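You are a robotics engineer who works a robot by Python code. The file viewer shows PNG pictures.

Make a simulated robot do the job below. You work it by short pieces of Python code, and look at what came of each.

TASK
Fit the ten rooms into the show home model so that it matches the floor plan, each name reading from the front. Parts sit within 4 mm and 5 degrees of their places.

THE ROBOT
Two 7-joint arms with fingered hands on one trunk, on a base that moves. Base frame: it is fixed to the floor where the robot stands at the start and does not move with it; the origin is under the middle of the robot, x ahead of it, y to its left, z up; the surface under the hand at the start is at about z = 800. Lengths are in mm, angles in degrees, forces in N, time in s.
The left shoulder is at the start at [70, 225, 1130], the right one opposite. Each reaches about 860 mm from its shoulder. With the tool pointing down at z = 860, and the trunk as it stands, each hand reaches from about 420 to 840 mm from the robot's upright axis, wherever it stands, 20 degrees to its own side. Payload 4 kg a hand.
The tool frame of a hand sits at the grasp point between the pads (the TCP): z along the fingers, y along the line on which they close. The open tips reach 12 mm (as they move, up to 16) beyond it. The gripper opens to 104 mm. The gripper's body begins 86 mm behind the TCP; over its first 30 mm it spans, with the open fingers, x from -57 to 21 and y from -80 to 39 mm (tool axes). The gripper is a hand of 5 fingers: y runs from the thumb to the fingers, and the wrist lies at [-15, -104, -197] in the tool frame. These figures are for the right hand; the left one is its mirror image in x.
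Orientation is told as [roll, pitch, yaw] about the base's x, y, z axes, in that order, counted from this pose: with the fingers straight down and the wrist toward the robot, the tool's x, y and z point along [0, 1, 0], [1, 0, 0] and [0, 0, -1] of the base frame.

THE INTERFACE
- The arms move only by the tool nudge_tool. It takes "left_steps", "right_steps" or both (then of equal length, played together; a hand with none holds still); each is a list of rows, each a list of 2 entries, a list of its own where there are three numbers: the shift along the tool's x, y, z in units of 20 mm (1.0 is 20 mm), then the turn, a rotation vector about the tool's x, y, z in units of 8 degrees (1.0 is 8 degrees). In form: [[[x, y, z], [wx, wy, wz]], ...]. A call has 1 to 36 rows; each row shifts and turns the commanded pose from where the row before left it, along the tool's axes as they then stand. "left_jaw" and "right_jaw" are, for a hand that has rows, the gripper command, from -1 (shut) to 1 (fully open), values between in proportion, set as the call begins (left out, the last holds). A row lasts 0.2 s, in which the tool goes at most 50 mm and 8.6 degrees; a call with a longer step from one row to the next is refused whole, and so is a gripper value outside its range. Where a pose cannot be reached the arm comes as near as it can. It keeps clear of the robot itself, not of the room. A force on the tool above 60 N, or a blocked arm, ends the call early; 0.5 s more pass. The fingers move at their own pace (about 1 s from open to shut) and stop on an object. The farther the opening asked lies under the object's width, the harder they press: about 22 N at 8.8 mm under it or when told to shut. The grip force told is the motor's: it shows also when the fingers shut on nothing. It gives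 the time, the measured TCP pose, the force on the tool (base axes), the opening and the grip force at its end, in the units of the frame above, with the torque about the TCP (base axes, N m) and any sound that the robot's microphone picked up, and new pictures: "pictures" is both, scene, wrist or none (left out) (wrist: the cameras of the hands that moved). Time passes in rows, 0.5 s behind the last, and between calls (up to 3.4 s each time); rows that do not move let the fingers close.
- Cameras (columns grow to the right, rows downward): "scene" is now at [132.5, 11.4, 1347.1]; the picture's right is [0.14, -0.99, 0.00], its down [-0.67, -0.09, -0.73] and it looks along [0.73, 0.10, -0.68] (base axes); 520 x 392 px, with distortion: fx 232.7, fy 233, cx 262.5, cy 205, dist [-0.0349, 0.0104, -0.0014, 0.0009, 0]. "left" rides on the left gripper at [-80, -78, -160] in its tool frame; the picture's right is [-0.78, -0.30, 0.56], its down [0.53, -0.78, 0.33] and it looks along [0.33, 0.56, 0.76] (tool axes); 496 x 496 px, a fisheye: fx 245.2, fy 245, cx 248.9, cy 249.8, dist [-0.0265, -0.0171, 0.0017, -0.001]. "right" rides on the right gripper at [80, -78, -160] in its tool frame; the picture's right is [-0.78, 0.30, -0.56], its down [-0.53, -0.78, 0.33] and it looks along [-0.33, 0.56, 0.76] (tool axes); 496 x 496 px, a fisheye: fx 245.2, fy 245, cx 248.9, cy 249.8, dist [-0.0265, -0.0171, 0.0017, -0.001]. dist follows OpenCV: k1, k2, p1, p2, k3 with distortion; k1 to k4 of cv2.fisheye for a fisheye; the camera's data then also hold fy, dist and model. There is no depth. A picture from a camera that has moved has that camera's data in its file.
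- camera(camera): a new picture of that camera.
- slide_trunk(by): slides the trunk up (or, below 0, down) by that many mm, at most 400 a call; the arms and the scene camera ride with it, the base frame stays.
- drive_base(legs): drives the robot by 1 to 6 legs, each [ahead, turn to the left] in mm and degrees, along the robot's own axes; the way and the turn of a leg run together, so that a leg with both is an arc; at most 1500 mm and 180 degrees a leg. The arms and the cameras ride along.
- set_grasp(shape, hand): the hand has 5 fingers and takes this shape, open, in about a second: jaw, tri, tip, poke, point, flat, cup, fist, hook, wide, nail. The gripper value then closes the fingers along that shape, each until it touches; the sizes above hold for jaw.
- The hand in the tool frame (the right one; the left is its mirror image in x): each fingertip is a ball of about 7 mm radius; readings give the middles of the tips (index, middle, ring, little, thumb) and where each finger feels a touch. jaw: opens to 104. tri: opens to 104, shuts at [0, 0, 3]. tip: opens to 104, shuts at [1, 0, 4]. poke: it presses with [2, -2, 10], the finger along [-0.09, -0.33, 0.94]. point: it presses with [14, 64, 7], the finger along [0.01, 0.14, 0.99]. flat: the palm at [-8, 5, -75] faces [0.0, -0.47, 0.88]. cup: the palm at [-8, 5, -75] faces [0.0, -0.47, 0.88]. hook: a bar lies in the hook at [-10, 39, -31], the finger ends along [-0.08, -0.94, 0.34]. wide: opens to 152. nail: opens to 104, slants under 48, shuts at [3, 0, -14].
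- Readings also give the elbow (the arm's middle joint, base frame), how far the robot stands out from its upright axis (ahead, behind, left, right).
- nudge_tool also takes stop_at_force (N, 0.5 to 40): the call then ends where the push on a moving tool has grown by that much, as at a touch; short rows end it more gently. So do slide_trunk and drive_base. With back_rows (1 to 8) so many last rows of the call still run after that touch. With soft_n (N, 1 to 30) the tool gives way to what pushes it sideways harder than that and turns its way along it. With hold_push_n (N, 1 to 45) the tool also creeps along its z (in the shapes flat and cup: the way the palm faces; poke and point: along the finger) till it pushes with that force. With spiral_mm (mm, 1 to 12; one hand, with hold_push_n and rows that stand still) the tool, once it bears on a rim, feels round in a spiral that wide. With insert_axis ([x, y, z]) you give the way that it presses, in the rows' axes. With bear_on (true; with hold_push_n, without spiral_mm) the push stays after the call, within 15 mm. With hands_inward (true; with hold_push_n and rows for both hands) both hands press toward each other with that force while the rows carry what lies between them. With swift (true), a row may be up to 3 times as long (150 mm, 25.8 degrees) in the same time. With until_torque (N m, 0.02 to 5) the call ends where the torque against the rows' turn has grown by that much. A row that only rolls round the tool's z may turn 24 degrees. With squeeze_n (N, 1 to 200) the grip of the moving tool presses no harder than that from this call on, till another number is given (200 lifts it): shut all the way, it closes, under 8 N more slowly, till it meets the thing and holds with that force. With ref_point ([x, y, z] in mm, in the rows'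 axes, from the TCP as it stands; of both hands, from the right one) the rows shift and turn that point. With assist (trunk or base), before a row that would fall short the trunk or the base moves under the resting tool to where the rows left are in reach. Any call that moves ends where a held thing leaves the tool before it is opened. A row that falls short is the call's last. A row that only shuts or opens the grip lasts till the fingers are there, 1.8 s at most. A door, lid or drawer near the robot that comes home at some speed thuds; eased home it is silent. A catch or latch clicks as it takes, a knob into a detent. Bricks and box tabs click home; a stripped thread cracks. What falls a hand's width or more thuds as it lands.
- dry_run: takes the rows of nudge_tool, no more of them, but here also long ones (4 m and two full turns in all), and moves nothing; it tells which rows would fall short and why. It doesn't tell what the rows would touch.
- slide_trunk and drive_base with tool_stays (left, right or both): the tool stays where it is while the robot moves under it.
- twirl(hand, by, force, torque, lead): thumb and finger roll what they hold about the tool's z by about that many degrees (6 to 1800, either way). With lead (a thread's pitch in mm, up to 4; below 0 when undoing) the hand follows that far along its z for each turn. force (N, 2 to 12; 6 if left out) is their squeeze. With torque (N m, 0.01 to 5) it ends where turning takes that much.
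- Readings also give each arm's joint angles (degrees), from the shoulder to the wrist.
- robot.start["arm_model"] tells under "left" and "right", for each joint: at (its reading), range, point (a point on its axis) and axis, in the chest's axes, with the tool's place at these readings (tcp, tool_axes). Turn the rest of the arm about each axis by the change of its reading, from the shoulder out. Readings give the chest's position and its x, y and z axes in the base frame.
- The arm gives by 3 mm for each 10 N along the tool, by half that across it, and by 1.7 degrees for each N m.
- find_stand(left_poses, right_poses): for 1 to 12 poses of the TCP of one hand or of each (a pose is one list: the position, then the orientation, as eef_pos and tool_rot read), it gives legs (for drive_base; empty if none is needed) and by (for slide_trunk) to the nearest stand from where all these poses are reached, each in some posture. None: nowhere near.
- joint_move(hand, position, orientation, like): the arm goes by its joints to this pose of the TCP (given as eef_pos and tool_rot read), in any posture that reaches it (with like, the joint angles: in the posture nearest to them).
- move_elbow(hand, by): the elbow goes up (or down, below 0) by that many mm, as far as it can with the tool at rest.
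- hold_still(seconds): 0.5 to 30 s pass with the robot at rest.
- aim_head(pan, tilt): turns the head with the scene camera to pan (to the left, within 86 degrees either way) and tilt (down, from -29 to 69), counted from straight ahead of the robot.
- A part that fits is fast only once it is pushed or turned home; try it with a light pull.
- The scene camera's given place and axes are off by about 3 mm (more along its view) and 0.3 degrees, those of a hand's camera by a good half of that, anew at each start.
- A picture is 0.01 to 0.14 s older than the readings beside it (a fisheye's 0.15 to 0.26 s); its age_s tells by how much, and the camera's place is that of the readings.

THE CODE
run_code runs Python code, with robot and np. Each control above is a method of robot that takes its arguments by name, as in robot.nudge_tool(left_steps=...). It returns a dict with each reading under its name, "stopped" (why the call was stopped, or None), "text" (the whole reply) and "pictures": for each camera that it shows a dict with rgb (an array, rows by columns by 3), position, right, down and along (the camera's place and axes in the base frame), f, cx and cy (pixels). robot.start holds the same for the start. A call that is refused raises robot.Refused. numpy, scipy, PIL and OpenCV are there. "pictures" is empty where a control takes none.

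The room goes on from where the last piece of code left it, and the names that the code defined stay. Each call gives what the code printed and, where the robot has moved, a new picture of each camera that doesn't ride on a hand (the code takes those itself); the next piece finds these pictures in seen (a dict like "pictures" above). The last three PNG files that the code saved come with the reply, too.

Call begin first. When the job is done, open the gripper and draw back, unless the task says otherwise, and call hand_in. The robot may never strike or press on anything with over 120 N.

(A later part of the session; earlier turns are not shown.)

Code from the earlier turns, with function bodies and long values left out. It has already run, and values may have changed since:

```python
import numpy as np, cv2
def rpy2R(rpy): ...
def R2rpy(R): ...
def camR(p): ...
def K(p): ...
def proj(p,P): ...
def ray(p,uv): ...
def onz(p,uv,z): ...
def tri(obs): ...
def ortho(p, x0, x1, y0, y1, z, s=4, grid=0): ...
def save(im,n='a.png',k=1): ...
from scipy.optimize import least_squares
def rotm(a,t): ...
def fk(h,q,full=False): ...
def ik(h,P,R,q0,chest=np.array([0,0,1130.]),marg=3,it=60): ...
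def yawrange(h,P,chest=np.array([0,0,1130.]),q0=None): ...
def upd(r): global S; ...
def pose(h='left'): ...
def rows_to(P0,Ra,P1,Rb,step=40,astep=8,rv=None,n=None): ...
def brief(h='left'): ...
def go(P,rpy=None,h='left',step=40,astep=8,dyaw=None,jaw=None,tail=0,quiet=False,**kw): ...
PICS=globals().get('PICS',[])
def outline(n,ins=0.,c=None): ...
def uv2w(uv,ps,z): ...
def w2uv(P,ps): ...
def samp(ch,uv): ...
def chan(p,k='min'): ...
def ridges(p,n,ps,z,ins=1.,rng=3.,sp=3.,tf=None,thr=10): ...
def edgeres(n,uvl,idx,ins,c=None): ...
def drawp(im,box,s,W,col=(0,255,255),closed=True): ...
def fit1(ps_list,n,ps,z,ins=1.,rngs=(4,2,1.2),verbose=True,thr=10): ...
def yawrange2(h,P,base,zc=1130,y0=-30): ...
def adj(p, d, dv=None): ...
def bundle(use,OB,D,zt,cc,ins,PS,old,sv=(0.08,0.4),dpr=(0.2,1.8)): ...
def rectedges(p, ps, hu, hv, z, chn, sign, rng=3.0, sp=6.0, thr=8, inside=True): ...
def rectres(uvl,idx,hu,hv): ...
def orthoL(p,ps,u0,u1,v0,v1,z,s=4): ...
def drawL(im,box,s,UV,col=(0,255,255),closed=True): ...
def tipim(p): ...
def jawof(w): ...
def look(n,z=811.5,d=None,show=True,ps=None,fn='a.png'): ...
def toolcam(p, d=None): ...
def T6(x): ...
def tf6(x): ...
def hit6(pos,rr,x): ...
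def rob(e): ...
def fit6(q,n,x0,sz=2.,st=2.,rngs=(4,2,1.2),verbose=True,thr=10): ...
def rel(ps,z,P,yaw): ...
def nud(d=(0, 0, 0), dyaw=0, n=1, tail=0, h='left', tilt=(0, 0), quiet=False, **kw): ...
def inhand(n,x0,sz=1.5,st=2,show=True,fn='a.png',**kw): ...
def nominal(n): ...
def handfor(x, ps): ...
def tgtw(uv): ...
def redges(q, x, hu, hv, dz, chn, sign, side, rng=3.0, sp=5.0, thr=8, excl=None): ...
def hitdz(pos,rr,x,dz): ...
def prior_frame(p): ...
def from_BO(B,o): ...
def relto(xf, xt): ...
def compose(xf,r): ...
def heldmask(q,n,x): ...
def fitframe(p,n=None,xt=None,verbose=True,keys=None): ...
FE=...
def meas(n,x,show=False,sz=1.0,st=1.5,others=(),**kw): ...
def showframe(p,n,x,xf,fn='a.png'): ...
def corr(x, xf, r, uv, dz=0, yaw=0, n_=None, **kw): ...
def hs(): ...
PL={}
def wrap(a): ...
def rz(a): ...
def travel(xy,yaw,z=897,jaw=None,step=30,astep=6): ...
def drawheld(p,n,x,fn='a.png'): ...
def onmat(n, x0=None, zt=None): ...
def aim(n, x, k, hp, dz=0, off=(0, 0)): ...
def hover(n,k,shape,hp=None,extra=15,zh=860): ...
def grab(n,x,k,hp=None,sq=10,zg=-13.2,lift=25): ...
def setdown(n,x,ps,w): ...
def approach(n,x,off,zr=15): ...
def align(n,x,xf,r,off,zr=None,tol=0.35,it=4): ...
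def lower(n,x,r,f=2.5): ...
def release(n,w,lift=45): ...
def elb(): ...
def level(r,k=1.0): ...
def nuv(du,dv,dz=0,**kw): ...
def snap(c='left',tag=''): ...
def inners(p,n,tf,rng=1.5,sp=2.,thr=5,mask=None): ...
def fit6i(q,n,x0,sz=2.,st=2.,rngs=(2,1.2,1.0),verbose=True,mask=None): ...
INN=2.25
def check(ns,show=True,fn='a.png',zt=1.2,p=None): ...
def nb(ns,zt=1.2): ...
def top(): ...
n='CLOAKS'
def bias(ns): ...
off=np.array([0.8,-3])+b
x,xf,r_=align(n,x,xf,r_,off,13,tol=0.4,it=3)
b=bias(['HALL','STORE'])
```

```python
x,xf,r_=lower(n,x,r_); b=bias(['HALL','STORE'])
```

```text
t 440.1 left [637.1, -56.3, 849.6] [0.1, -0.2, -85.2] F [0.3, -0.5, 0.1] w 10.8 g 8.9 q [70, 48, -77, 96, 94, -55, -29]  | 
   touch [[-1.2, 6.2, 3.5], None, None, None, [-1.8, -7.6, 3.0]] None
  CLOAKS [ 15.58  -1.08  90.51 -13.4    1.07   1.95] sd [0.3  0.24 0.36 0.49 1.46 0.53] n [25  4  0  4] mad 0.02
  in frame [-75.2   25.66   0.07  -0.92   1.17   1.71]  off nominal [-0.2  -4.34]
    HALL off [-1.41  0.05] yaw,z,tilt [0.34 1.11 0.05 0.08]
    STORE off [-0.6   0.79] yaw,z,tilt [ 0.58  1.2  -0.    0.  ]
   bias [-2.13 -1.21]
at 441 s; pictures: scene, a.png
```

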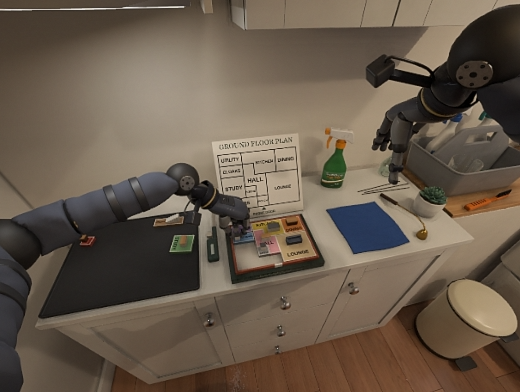

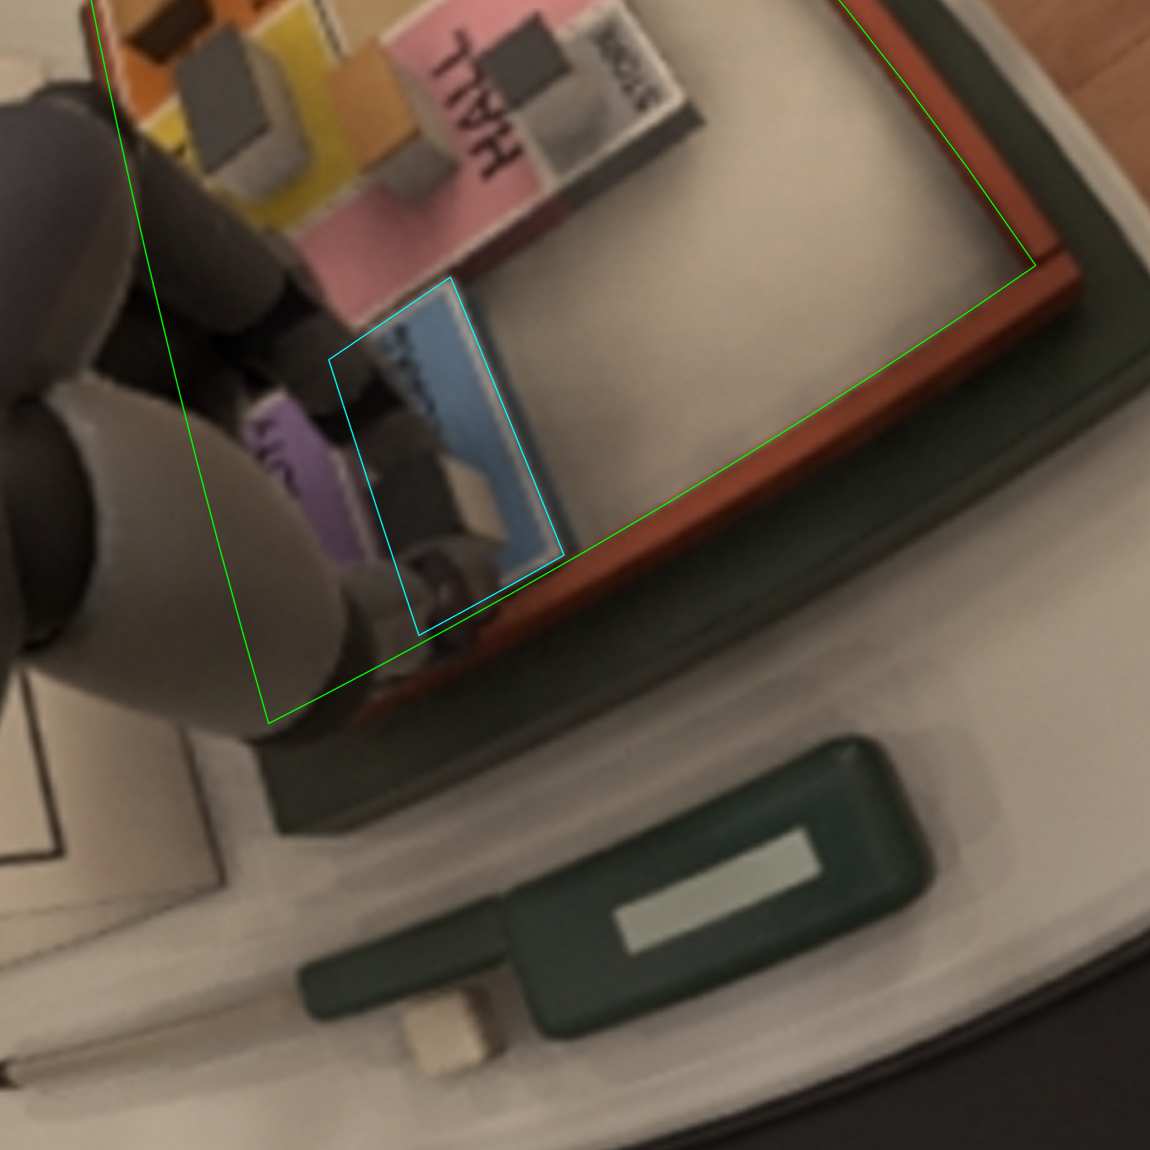

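```python
open('j.py','w').write('''
ZP=1.35
def fitall(p,n=None,xt=None):
    q=toolcam(p); chan(p,'min'); q['_cmin']=p['_cmin']; x0=prior_frame(p); m=heldmask(q,n,xt)
    x,ob=fitframe(p,n,xt,verbose=False)
    xs=x.copy()
    if abs(x[3]-x0[3])>1.2: xs[3]=0.5*(x[3]+x0[3])
    def tl(x,k): return compose(x,np.array([*PL[k][:3],ZP,0,0]))
    E=lambda x:np.concatenate([rectres(hitdz(q['position'],rr,x,FE[k][2]),o[:,0].astype(int),*FE[k][:2]) for k,o,rr in ob])
    for rg,sg in ((2.2,0.7),(1.4,0.35),(1.0,0.25)):
        tb=[(k,inners(q,k,tf6(tl(xs,k)),rg,mask=m)) for k in PL if k!=n]; tb=[(k,o,ray(q,o[:,1:3])) for k,o in tb if len(o)]
        T=lambda x:np.concatenate([edgeres(k,hit6(q['position'],rr,tl(x,k)),o[:,0].astype(int),INN) for k,o,rr in tb])
        r=least_squares(lambda x:np.r_[0.15*rob(E(x)/0.6),0.6*rob(T(x)/sg),(x-x0)/[2,2,0.3,1.0,0.15,0.15]],xs); xs=r.x
    print('    fitall d',xs-x0,'vs frame only',xs-x,'n',len(T(xs)),'mad',np.median(np.abs(T(xs))).round(2))
    return xs
def meas(n,x,show=False,sz=1.0,st=1.5,**kw):
    x=inhand(n,x,sz,st,show=False,**kw); p=PICS[-1]; xf=fitall(p,n,x); r=relto(xf,x)
    print('  in frame',r,' off nominal',r[:2]-nominal(n))
    p['xf']=xf; p['xt']=x
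    if show: showframe(p,n,x,xf)
    return x,xf,r
''')
exec(open('j.py').read())
PL['STORE'][2]=0; PL['LOUNGE'][0]=60.05; PL['DINING'][0]=75.05
for pp in PICS[-4:]: print(relto(fitall(pp,n,pp['xt']),pp['xt']))
nud((0,0,-5),n=7,stop_at_force=2.0)
x,xf,r_=meas(n,x,sz=0.3,show=True)
```

```text
fitall d [ 0.22  0.08  0.06  0.08 -0.02  0.09] vs frame only [ 0.57 -0.48  0.13 -2.95 -0.22  0.01] n 281 mad 0.2
[-75.8   26.85  -1.49  15.48   1.26   1.  ]
    fitall d [ 0.17  0.16  0.15 -0.65 -0.05  0.23] vs frame only [ 0.69 -0.58  0.22 -3.03 -0.23  0.14] n 286 mad 0.26
[-76.78  26.95  -0.29  15.18   1.3    0.89]
    fitall d [-0.09  0.08  0.22 -1.02  0.    0.15] vs frame only [ 0.45 -0.43  0.16 -2.81 -0.15  0.04] n 284 mad 0.24
[-75.46  26.61  -0.22  14.61   1.27   0.92]
    fitall d [ 1.77  0.14  0.15 -1.27 -0.06  0.08] vs frame only [ 0.77 -0.71  0.18 -3.54 -0.25  0.09] n 286 mad 0.25
[-75.9   26.6   -0.1    2.62   1.42   1.62]
t 442.1 left [637.1, -56.8, 847.2] [0.1, -0.2, -85.2] F [0.0, 0.2, 1.1] w 10.7 g 8.8 q [70, 48, -77, 96, 94, -55, -30] STOP:stopped in row 5 (left hand): the force on the tool changed by as much as was asked; the commanded pose now lies on the row's line, as far along as the tool got | 
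   touch [[-1.1, 6.2, 3.9], None, None, None, [-0.1, -8.1, 2.7]] None
  CLOAKS [ 15.88  -1.09  90.41 -13.37   0.77   1.02] sd [0.22 0.19 0.35 0.3  1.39 0.48] n [25  6  0  4] mad 0.04
    fitall d [ 2.04  0.29  0.15 -0.58 -0.16  0.11] vs frame only [ 0.16 -0.31  0.2  -1.08 -0.11 -0.15] n 282 mad 0.25
  in frame [-75.59  27.16  -0.2    1.62   1.16   0.7 ]  off nominal [-0.59 -2.84]
at 443 s; pictures: scene, a.png
```

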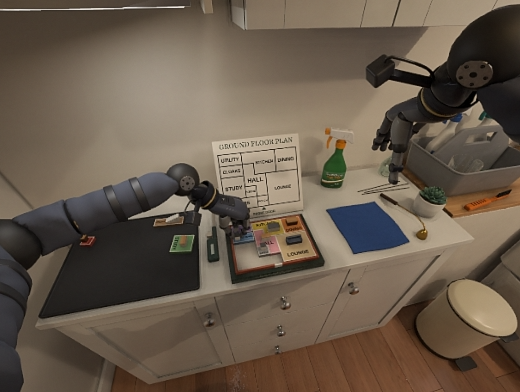

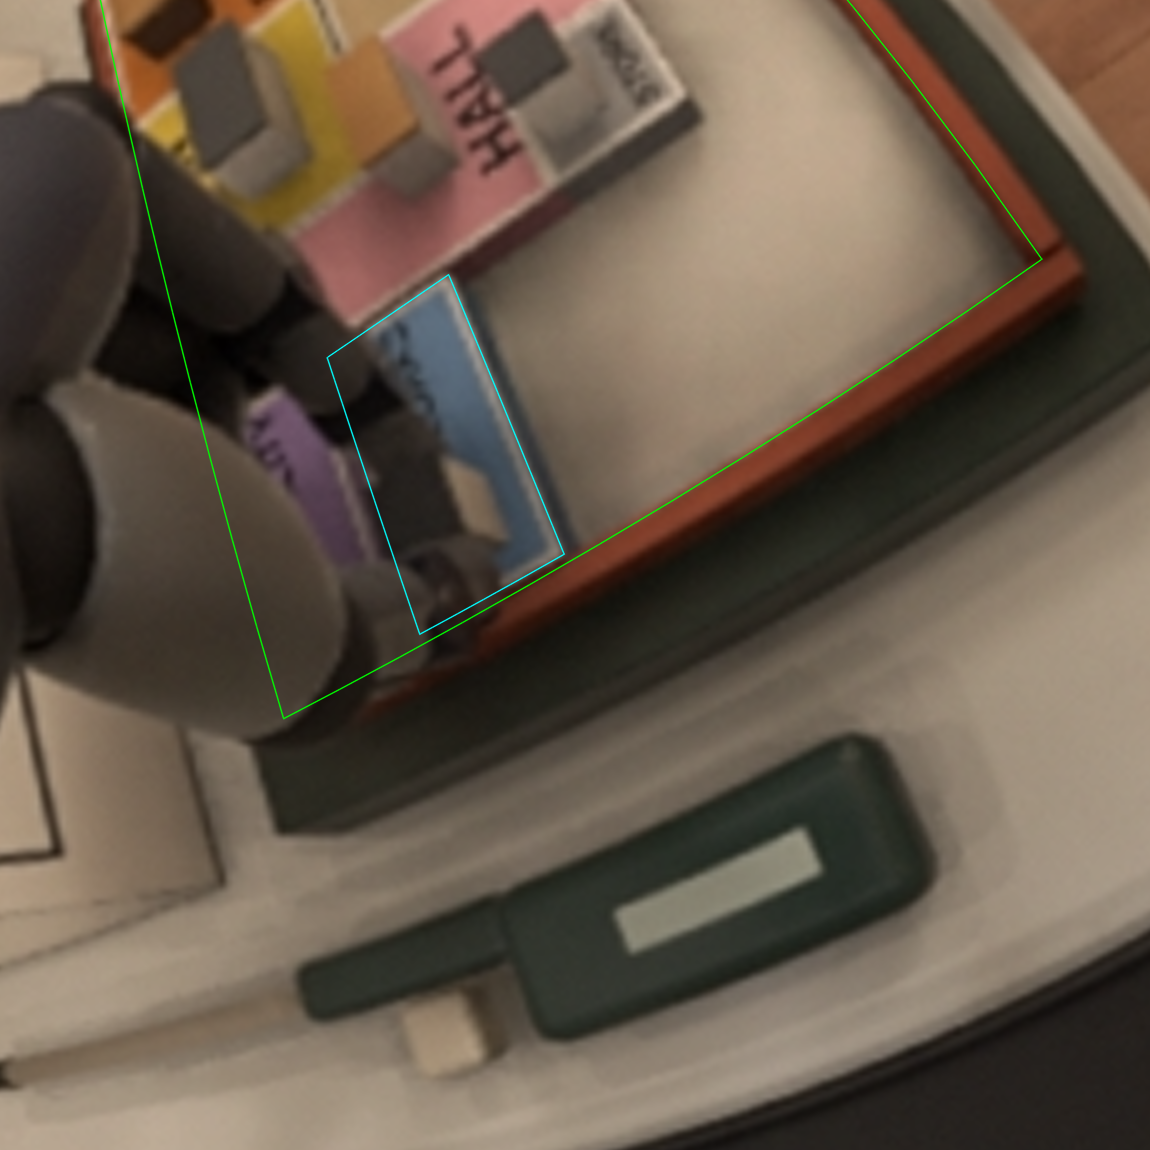

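```python
corr(x,xf,r_,nominal(n)+[0.3,1.0],dz=0.2,quiet=True); hs()
x,xf,r_=meas(n,x,sz=0.3)
if r_[1]-nominal(n)[1]<0.5 or abs(r_[2])>1.0:
    corr(x,xf,r_,nominal(n)+[0.3,1.0],quiet=True); hs(); x,xf,r_=meas(n,x,sz=0.3)
release(n,22); PL[n]=np.array([*r_[:3],1.3,0,0])
top(); PL.update(check(list(PL),show=2,fn='t.png'))
n='STUDY'; x=hover(n,0,'tip'); elb(); x=grab(n,x,0,sq=10); elb()
```

```text
meanF [-0.07, 0.27, 0.62] [-0.2, 0.5, 0.8] [0.02, -0.03, 0.01]
  CLOAKS [ 15.78  -1.23  89.8  -13.38   0.74   1.06] sd [0.22 0.19 0.35 0.3  1.45 0.49] n [25  4  0  4] mad 0.03
    fitall d [ 0.79  0.67  0.09 -1.12 -0.03  0.07] vs frame only [ 0.79 -0.75  0.15 -3.52 -0.18  0.07] n 294 mad 0.26
  in frame [-74.94  30.35  -0.78   1.62   1.04   0.77]  off nominal [0.06 0.35]
   meanF [0.13, -0.01, 0.58] [0.7, 0.1, 1.1] [0.02, -0.01, 0.0]
  CLOAKS [ 15.96  -1.42  89.66 -13.38   0.76   1.07] sd [0.27 0.19 0.41 0.3  1.49 0.7 ] n [25  1  0  4] mad 0.02
    fitall d [ 0.78  0.14  0.12 -0.97 -0.04  0.06] vs frame only [ 0.99 -0.76  0.12 -3.72 -0.26  0.06] n 296 mad 0.26
  in frame [-74.88  30.58  -0.08   1.95   1.14   0.74]  off nominal [0.12 0.58]
t 448.8 left [642.5, -55.9, 848.1] [0.2, -0.4, -84.4] F [-0.8, -0.5, 0.6] w 22.0 g 0.0 q [70, 48, -77, 95, 93, -55, -29]  | 
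t 450.3 left [640.9, -58.0, 891.3] [0.2, -0.4, -84.4] F [0.7, -0.1, -0.3] w 22.3 g 0.0 q [74, 48, -75, 97, 95, -60, -26]  | 
t 453.4 left [690.0, -22.4, 898.5] [0.0, 0.2, 5.3] F [0.2, -0.3, -0.2] w 22.3 g 0.0 q [75, 42, -78, 106, 44, -90, 81]  | 
    LOUNGE off [-0.07 -0.47] yaw,z,tilt [ 0.04  1.2  -0.01  0.  ]
    DINING off [-0.06  0.38] yaw,z,tilt [ 0.04  1.42  0.04 -0.1 ]
    KITCHEN off [1.04 0.31] yaw,z,tilt [ 0.05  1.49  0.08 -0.08]
    HALL off [1.16 1.04] yaw,z,tilt [ 0.17  1.48  0.   -0.03]
    STORE off [1.05 2.09] yaw,z,tilt [-0.7   1.25 -0.   -0.  ]
    UTILITY off [0.23 0.38] yaw,z,tilt [-0.03  1.2   0.    0.01]
    CLOAKS off [0.46 0.64] yaw,z,tilt [-0.39  1.21 -0.    0.01]
t 457.7 left [653.7, 99.6, 898.5] [0.5, 0.4, -94.6] F [-0.6, -0.6, -1.0] w 30.0 g 0.0 q [72, 64, -72, 91, 113, -71, -59]  | 
t 459.0 left [652.9, 99.3, 859.5] [-0.2, -0.1, -94.3] F [-0.2, 0.0, -0.5] w 30.0 g 0.0 q [68, 64, -72, 89, 113, -68, -63]  | 
  STUDY [ -5.14   0.64  -0.07 -44.9   -0.06   0.29] sd [0.14 0.14 0.17 0.35 0.18 0.18] n [25 25 25 13] mad 0.04
   elbow [ 424.2  385.7 1073.7] wall gap 139
t 462.0 left [655.0, 100.8, 831.0] [-0.2, -0.1, -94.3] F [-0.5, 0.2, -0.5] w 30.0 g 0.1 q [66, 63, -75, 88, 113, -64, -65]  | 
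  STUDY [ -5.44  -0.05  -0.2  -16.05  -0.11   0.26] sd [0.15 0.15 0.19 0.34 0.18 0.17] n [25 25 20 13] mad 0.05
t 464.3 left [652.5, 99.6, 828.7] [-0.2, -0.1, -94.3] F [-0.4, -0.6, -0.6] w 30.0 g 0.1 q [66, 63, -75, 88, 113, -64, -65]  | 
t 466.6 left [652.6, 99.7, 828.3] [-0.2, -0.1, -94.3] F [1.2, 0.2, 0.1] w 11.6 g 9.9 q [66, 63, -75, 88, 113, -64, -65]  | 
   touch [[-1.0, 5.4, 3.3], None, None, None, [1.1, -9.5, 1.7]] [-0.09, 0.0, 0.01]
  STUDY [ -7.49   0.41  -1.55 -12.63  -0.19   0.46] sd [0.18 0.19 0.22 0.44 0.4  0.41] n [25 25 19  6] mad 0.02
t 468.4 left [653.0, 99.2, 852.6] [-0.2, -0.1, -94.3] F [-0.3, -0.5, -1.2] w 11.0 g 10.0 q [68, 64, -74, 89, 113, -67, -63]  | 
   touch [[-1.4, 5.4, 3.9], None, None, None, [-0.9, -9.2, 2.5]] None
  STUDY [ -7.46   0.21  -0.93 -12.61  -0.49   0.42] sd [0.17 0.19 0.27 0.39 0.58 0.49] n [25 25  7  6] mad 0.02
   elbow [ 426.6  380.3 1074.8] wall gap 145
at 469 s; pictures: scene, t.png, l.png, a.png
```

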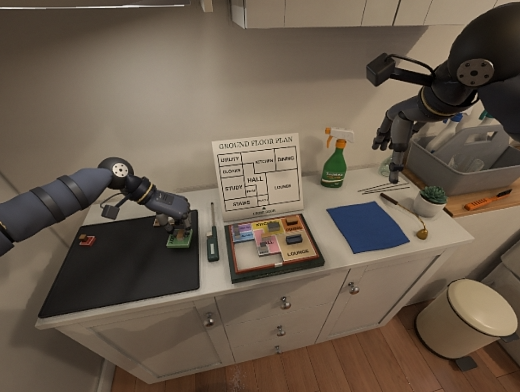

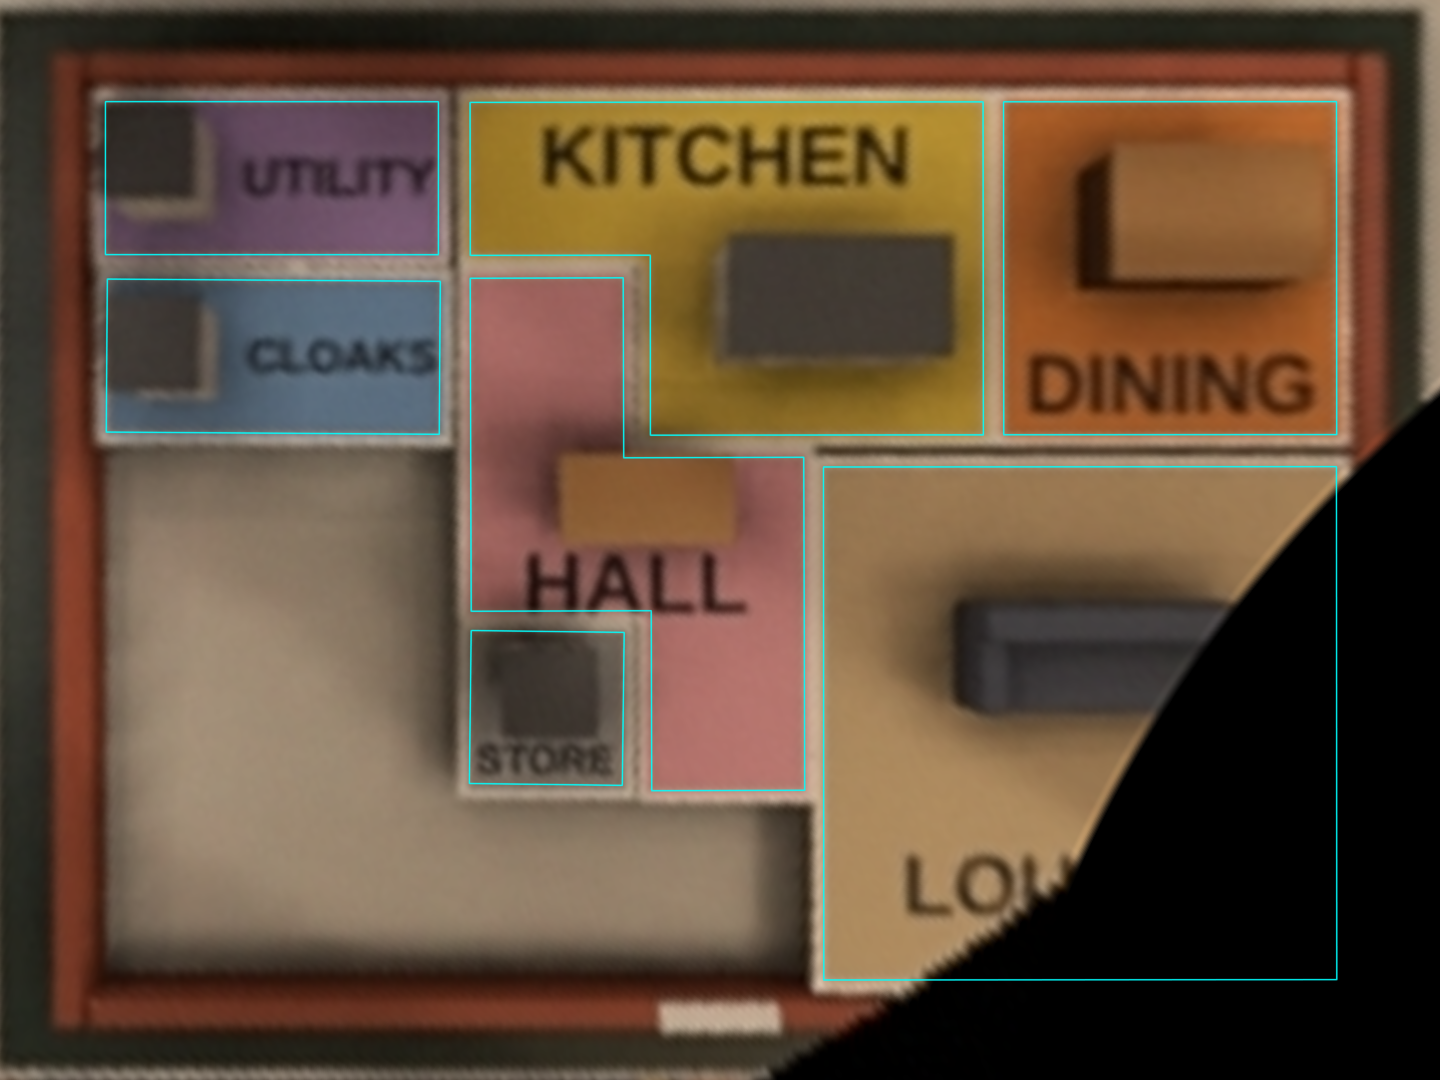

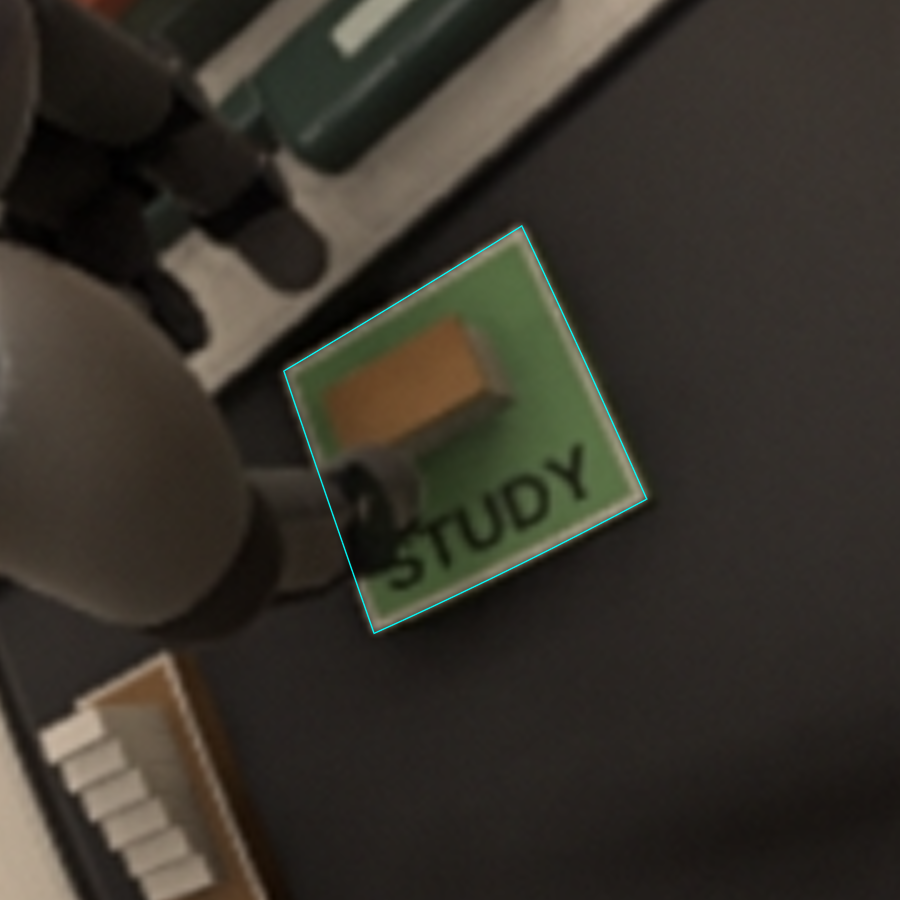

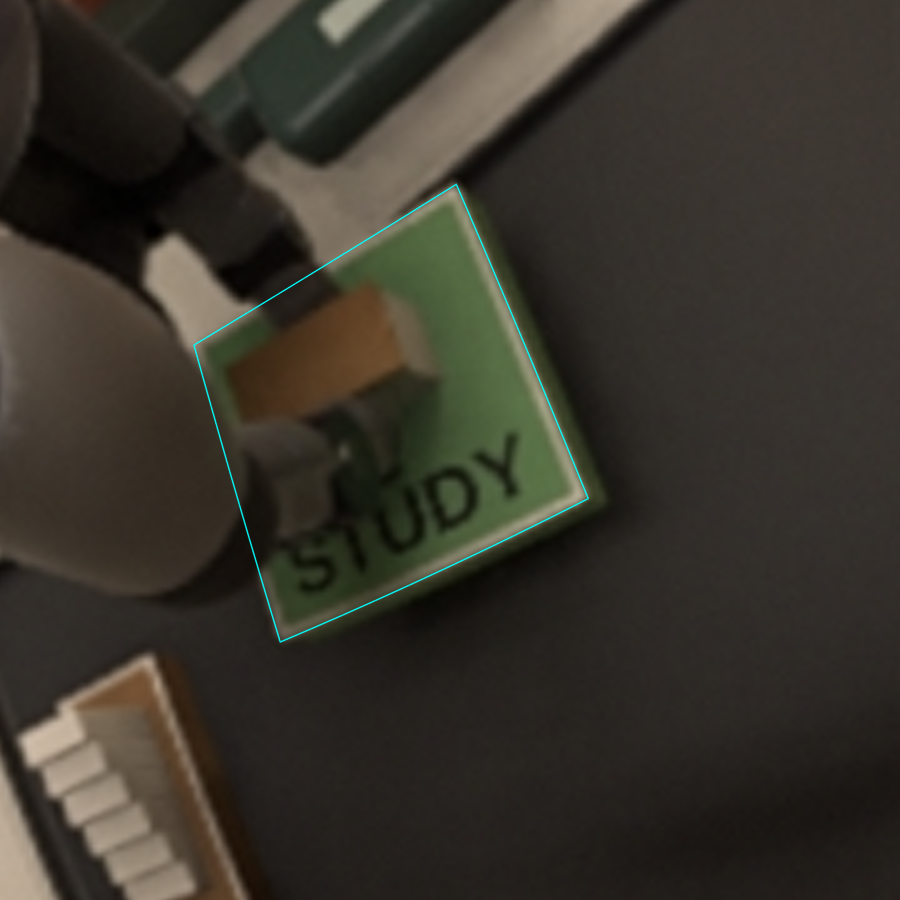

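```python
off=np.array([0.7,-3.5]); x,xf,r_=approach(n,x,off,zr=14)
if np.abs(r_[4:]).max()>1.2: level(r_,0.8); x,xf,r_=meas(n,x,sz=0.4); x,xf,r_=align(n,x,xf,r_,off,13,tol=0.4,it=3)
```

```text
t 473.9 left [598.0, -75.6, 901.9] [-0.2, 0.0, 5.9] F [0.7, 0.3, 0.1] w 10.1 g 10.0 q [76, 34, -80, 118, 44, -104, 96]  | 
t 475.0 left [599.9, -76.7, 863.4] [0.0, 0.2, 6.2] F [0.2, -0.1, -0.3] w 10.1 g 9.8 q [72, 34, -83, 117, 39, -100, 98]  | 
  STUDY [ -7.04  -0.68   2.87 -12.65  -1.88   0.19] sd [0.16 0.2  0.25 0.45 0.41 0.57] n [25 25  5  6] mad 0.02
    fitall d [ 0.61 -1.24 -0.1   0.4  -0.25  0.07] vs frame only [-0.84 -0.22  0.01  0.3  -0.23 -0.05] n 540 mad 0.1
  in frame [-73.57 -18.35   4.02  16.97  -1.8    0.02]  off nominal [ 1.43 -3.35]
  STUDY [ -6.96   0.46  -2.06 -12.46  -1.43  -0.16] sd [0.17 0.21 0.25 0.46 0.59 0.55] n [25 25  7  5] mad 0.02
    fitall d [ 0.1  -0.44 -0.11  0.5  -0.18  0.03] vs frame only [-0.94 -0.2  -0.01  0.18 -0.2  -0.1 ] n 537 mad 0.11
  in frame [-76.49 -18.35  -5.22  14.33  -1.41  -0.15]  off nominal [-1.49 -3.35]
  STUDY [ -7.06   0.51  -1.92 -12.4   -2.05   0.25] sd [0.16 0.21 0.23 0.45 0.42 0.51] n [25 25  6  7] mad 0.02
    fitall d [ 0.14 -0.03  0.09 -0.53 -0.2   0.06] vs frame only [-0.72 -0.25  0.03  0.21 -0.24 -0.05] n 536 mad 0.1
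  in frame [-73.65 -18.58   0.07  14.34  -2.     0.11]  off nominal [ 1.35 -3.58]
  STUDY [ -7.24  -0.62   1.56 -12.39  -1.81  -0.08] sd [0.16 0.21 0.25 0.46 0.44 0.57] n [25 25  6  7] mad 0.02
    fitall d [ 0.31 -0.14 -0.04 -0.63 -0.28  0.04] vs frame only [-0.71 -0.22  0.02  0.23 -0.24 -0.06] n 535 mad 0.1
  in frame [-73.54 -18.2    3.55  14.11  -1.77  -0.29]  off nominal [ 1.46 -3.2 ]
  STUDY [ -7.25   0.23  -0.72 -12.24  -3.03   0.03] sd [0.17 0.21 0.24 0.46 0.5  0.5 ] n [25 25  4  7] mad 0.02
    fitall d [ 0.53 -0.43 -0.02  0.75 -0.25  0.04] vs frame only [-0.94 -0.15 -0.02  0.26 -0.23 -0.11] n 539 mad 0.1
  in frame [-74.52 -18.64  -2.09  14.47  -3.01  -0.05]  off nominal [ 0.48 -3.64]
  STUDY [ -7.31   0.24  -0.7  -12.2   -3.4    0.06] sd [0.14 0.18 0.23 0.38 0.44 0.47] n [25 25  4  8] mad 0.02
    fitall d [ 0.18 -0.59 -0.    0.68 -0.18  0.06] vs frame only [-1.22 -0.15 -0.05  0.35 -0.23 -0.13] n 539 mad 0.11
  in frame [-74.85 -18.32  -2.02  13.69  -1.09  -0.05]  off nominal [ 0.15 -3.32]
  STUDY [ -7.4   -0.14   0.34 -12.14  -3.37   0.03] sd [0.16 0.21 0.23 0.45 0.4  0.52] n [25 25  5  7] mad 0.02
    fitall d [ 0.86 -0.38 -0.12 -0.32 -0.19  0.04] vs frame only [-1.12 -0.14 -0.03  0.36 -0.26 -0.11] n 547 mad 0.11
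  in frame [-74.61 -18.72   0.89  13.23  -0.96   0.27]  off nominal [ 0.39 -3.72]
  STUDY [ -7.41  -0.17   0.33 -12.08  -3.32  -0.01] sd [0.16 0.21 0.24 0.46 0.44 0.53] n [25 25  4  7] mad 0.02
    fitall d [-0.29 -0.93 -0.11  1.35 -0.16  0.07] vs frame only [-1.13 -0.2  -0.03  0.29 -0.23 -0.1 ] n 540 mad 0.11
  in frame [-74.35 -18.5    0.33  12.85  -0.96   0.23]  off nominal [ 0.65 -3.5 ]
at 485 s; pictures: scene, a.png
```

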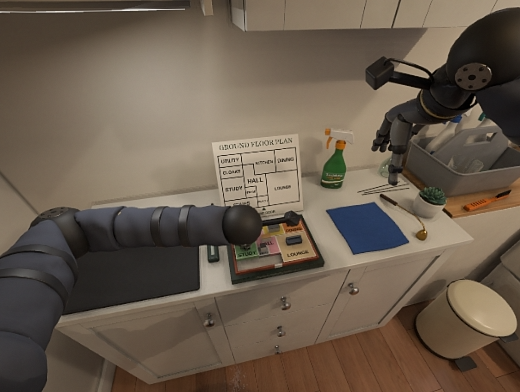

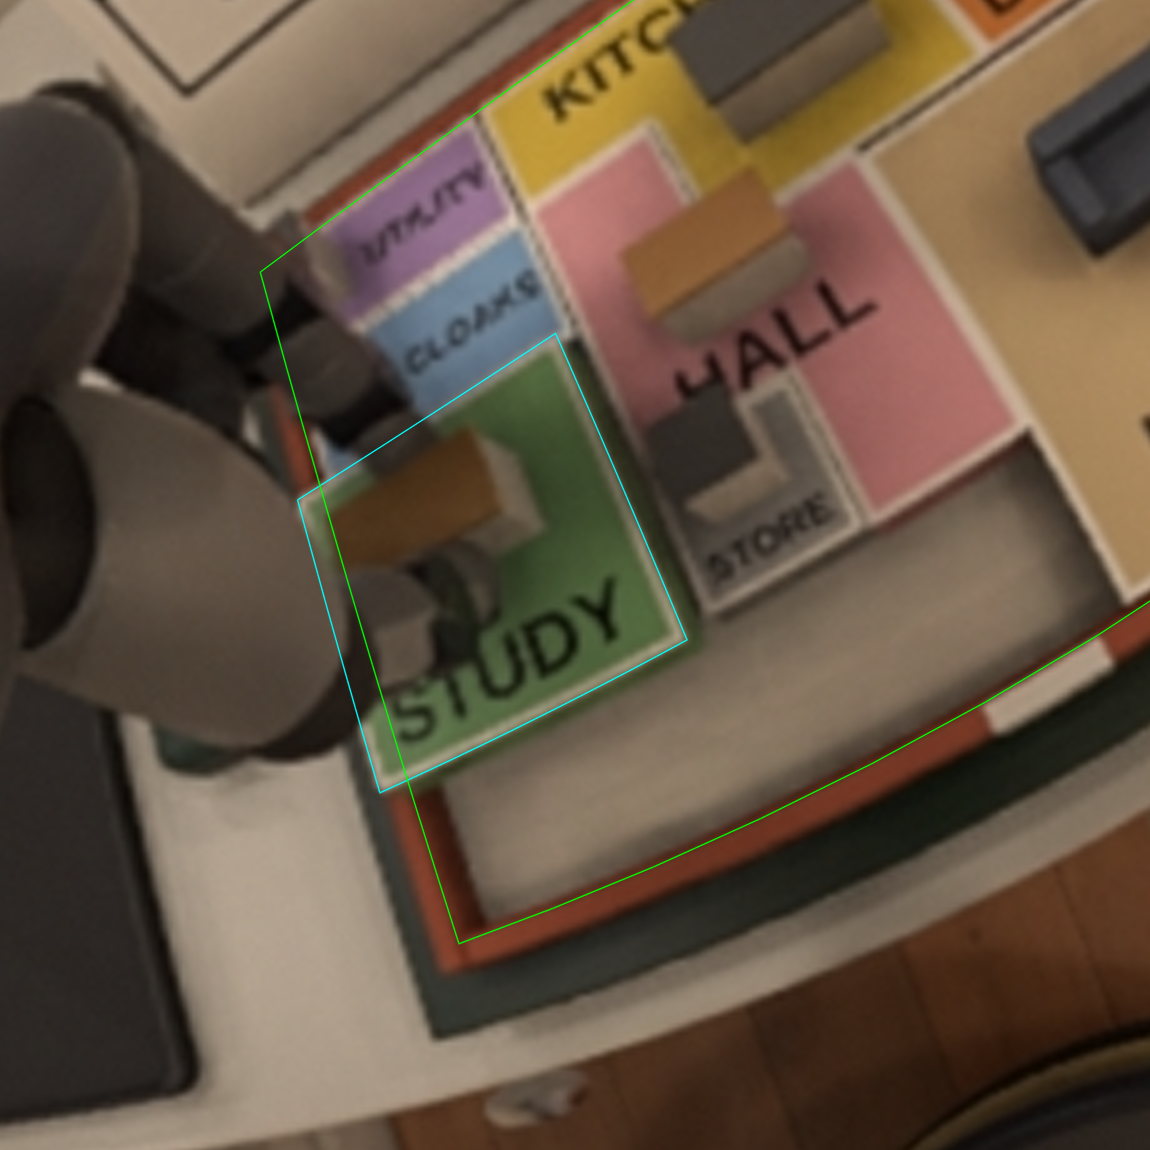

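```python
x,xf,r_=lower(n,x,r_,f=2.0)
```

```text
t 488.2 left [598.5, -74.8, 846.3] [0.4, -2.1, 5.2] F [0.4, -0.6, 0.9] w 11.2 g 9.2 q [70, 34, -86, 117, 34, -99, 99] STOP:stopped in row 15 (left hand): the force on the tool changed by as much as was asked; the commanded pose now lies on the row's line, as far along as the tool got | 
   touch [[-1.3, 6.2, 3.9], None, None, None, [-0.9, -8.5, 2.2]] None
  STUDY [ -7.9   -0.35   0.19 -12.03  -2.39  -0.68] sd [0.17 0.31 0.29 0.43 0.37 0.55] n [25  2 18  7] mad 0.03
    fitall d [ 0.55  0.3  -0.03 -0.92 -0.18  0.15] vs frame only [-1.15 -0.21 -0.05  0.29 -0.25 -0.09] n 525 mad 0.11
  in frame [-73.91 -18.32   0.23   1.51   0.03  -0.4 ]  off nominal [ 1.09 -3.32]
at 489 s; pictures: scene, a.png
```

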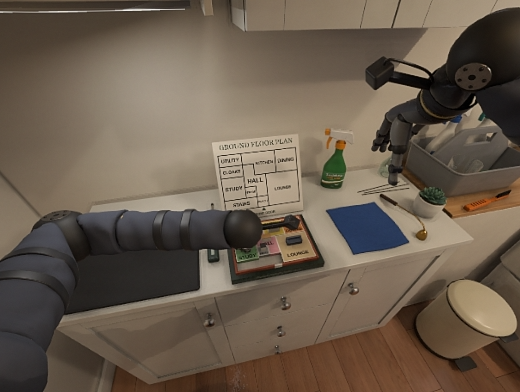

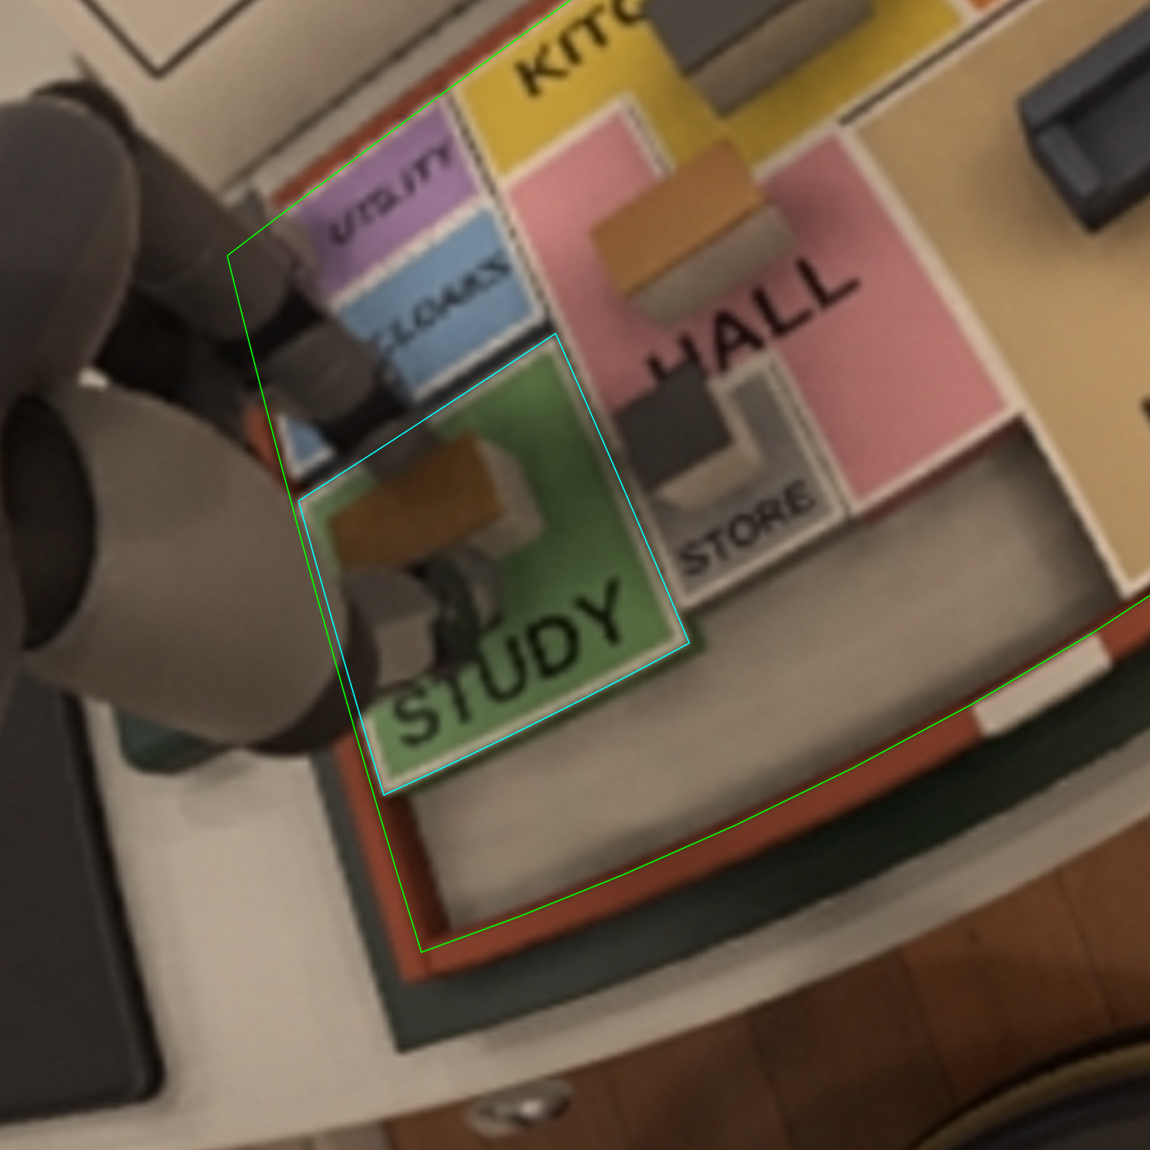

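```python
corr(x,xf,r_,nominal(n)+[0.6,2.0],dz=0.2,quiet=True); hs()
x,xf,r_=meas(n,x,sz=0.3)
if r_[1]-nominal(n)[1]<1.4 or abs(r_[2])>0.8:
    corr(x,xf,r_,nominal(n)+[0.6,2.2],quiet=True); hs(); x,xf,r_=meas(n,x,sz=0.3)
release(n,24); PL[n]=np.array([*r_[:3],1.3,0,0])
top(); PL.update(check(list(PL),show=2,fn='t.png'))
n='PORCH'; x=hover(n,-90,'tip'); elb()
```

```text
meanF [-0.21, -0.31, 0.41] [-0.8, -0.7, 0.8] [0.0, 0.02, -0.02]
  STUDY [ -8.09  -0.37  -0.41 -11.81  -0.16  -1.07] sd [0.12 0.17 0.26 0.28 0.39 0.55] n [25 18 16  8] mad 0.05
    fitall d [ 0.07 -0.97  0.02  0.93 -0.19  0.08] vs frame only [-1.01 -0.2  -0.05  0.22 -0.25 -0.09] n 516 mad 0.1
  in frame [-74.59 -13.61  -0.89   1.95   2.23  -0.79]  off nominal [0.41 1.39]
   meanF [0.03, -0.04, 1.08] [-0.1, 0.5, 0.1] [-0.02, 0.0, 0.0]
  STUDY [ -8.06  -0.17  -0.98 -11.73  -0.67  -0.86] sd [0.12 0.17 0.26 0.27 0.35 0.47] n [25 17 17  8] mad 0.03
    fitall d [ 0.2  -0.77 -0.12  0.24 -0.22  0.08] vs frame only [-0.98 -0.23 -0.03  0.24 -0.25 -0.09] n 519 mad 0.1
  in frame [-74.53 -13.08  -0.65   1.92   1.7   -0.57]  off nominal [0.47 1.92]
t 494.9 left [604.7, -74.8, 846.3] [0.3, -2.3, 5.5] F [0.2, 0.4, 1.3] w 23.0 g 0.1 q [70, 34, -86, 116, 34, -98, 98]  | 
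   touch [None, None, None, None, [-2.7, -23.5, 11.9]] [-0.25, 0.06, 0.6]
t 496.5 left [605.5, -76.0, 893.7] [0.3, -2.3, 5.6] F [0.3, -0.5, 0.1] w 22.8 g 0.2 q [74, 34, -81, 118, 39, -103, 96]  | 
t 497.7 left [690.0, -25.2, 895.2] [-0.2, 0.1, 5.1] F [0.2, 0.0, 0.0] w 22.8 g 0.0 q [75, 42, -78, 106, 43, -89, 82]  | 
    LOUNGE off [-0.07 -0.43] yaw,z,tilt [-0.    1.2  -0.01  0.  ]
    DINING off [-0.08  0.39] yaw,z,tilt [ 0.03  1.43  0.05 -0.1 ]
    KITCHEN off [1.01 0.33] yaw,z,tilt [ 0.03  1.49  0.08 -0.09]
    HALL off [1.18 1.07] yaw,z,tilt [ 0.21  1.48  0.01 -0.03]
    STORE off [1.08 2.17] yaw,z,tilt [-0.58  1.25 -0.01 -0.  ]
    UTILITY off [0.26 0.4 ] yaw,z,tilt [-0.1   1.24  0.02  0.01]
    CLOAKS off [0.64 1.15] yaw,z,tilt [-0.05  1.21 -0.    0.01]
    STUDY off [0.46 1.88] yaw,z,tilt [ 0.04  1.52 -0.03  0.05]
t 501.6 left [696.6, 396.5, 897.2] [0.0, 0.0, -7.3] F [-0.1, 0.3, 0.2] w 27.4 g 0.1 q [65, 93, -73, 89, 88, -46, 5]  | 
t 502.5 left [697.9, 394.9, 858.6] [-0.1, 0.0, -6.6] F [0.1, -0.2, -0.2] w 27.4 g 0.1 q [62, 92, -76, 88, 87, -40, 7]  | 
  PORCH [ -0.68  -3.81  90.   -45.38  -0.04  -0.09] sd [0.28 0.26 0.75 0.69 0.2  0.2 ] n [10  8  2 10] mad 0.04
   elbow [ 296.8  460.8 1130.9] wall gap 53
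at 503 s; pictures: scene, t.png, l.png
```

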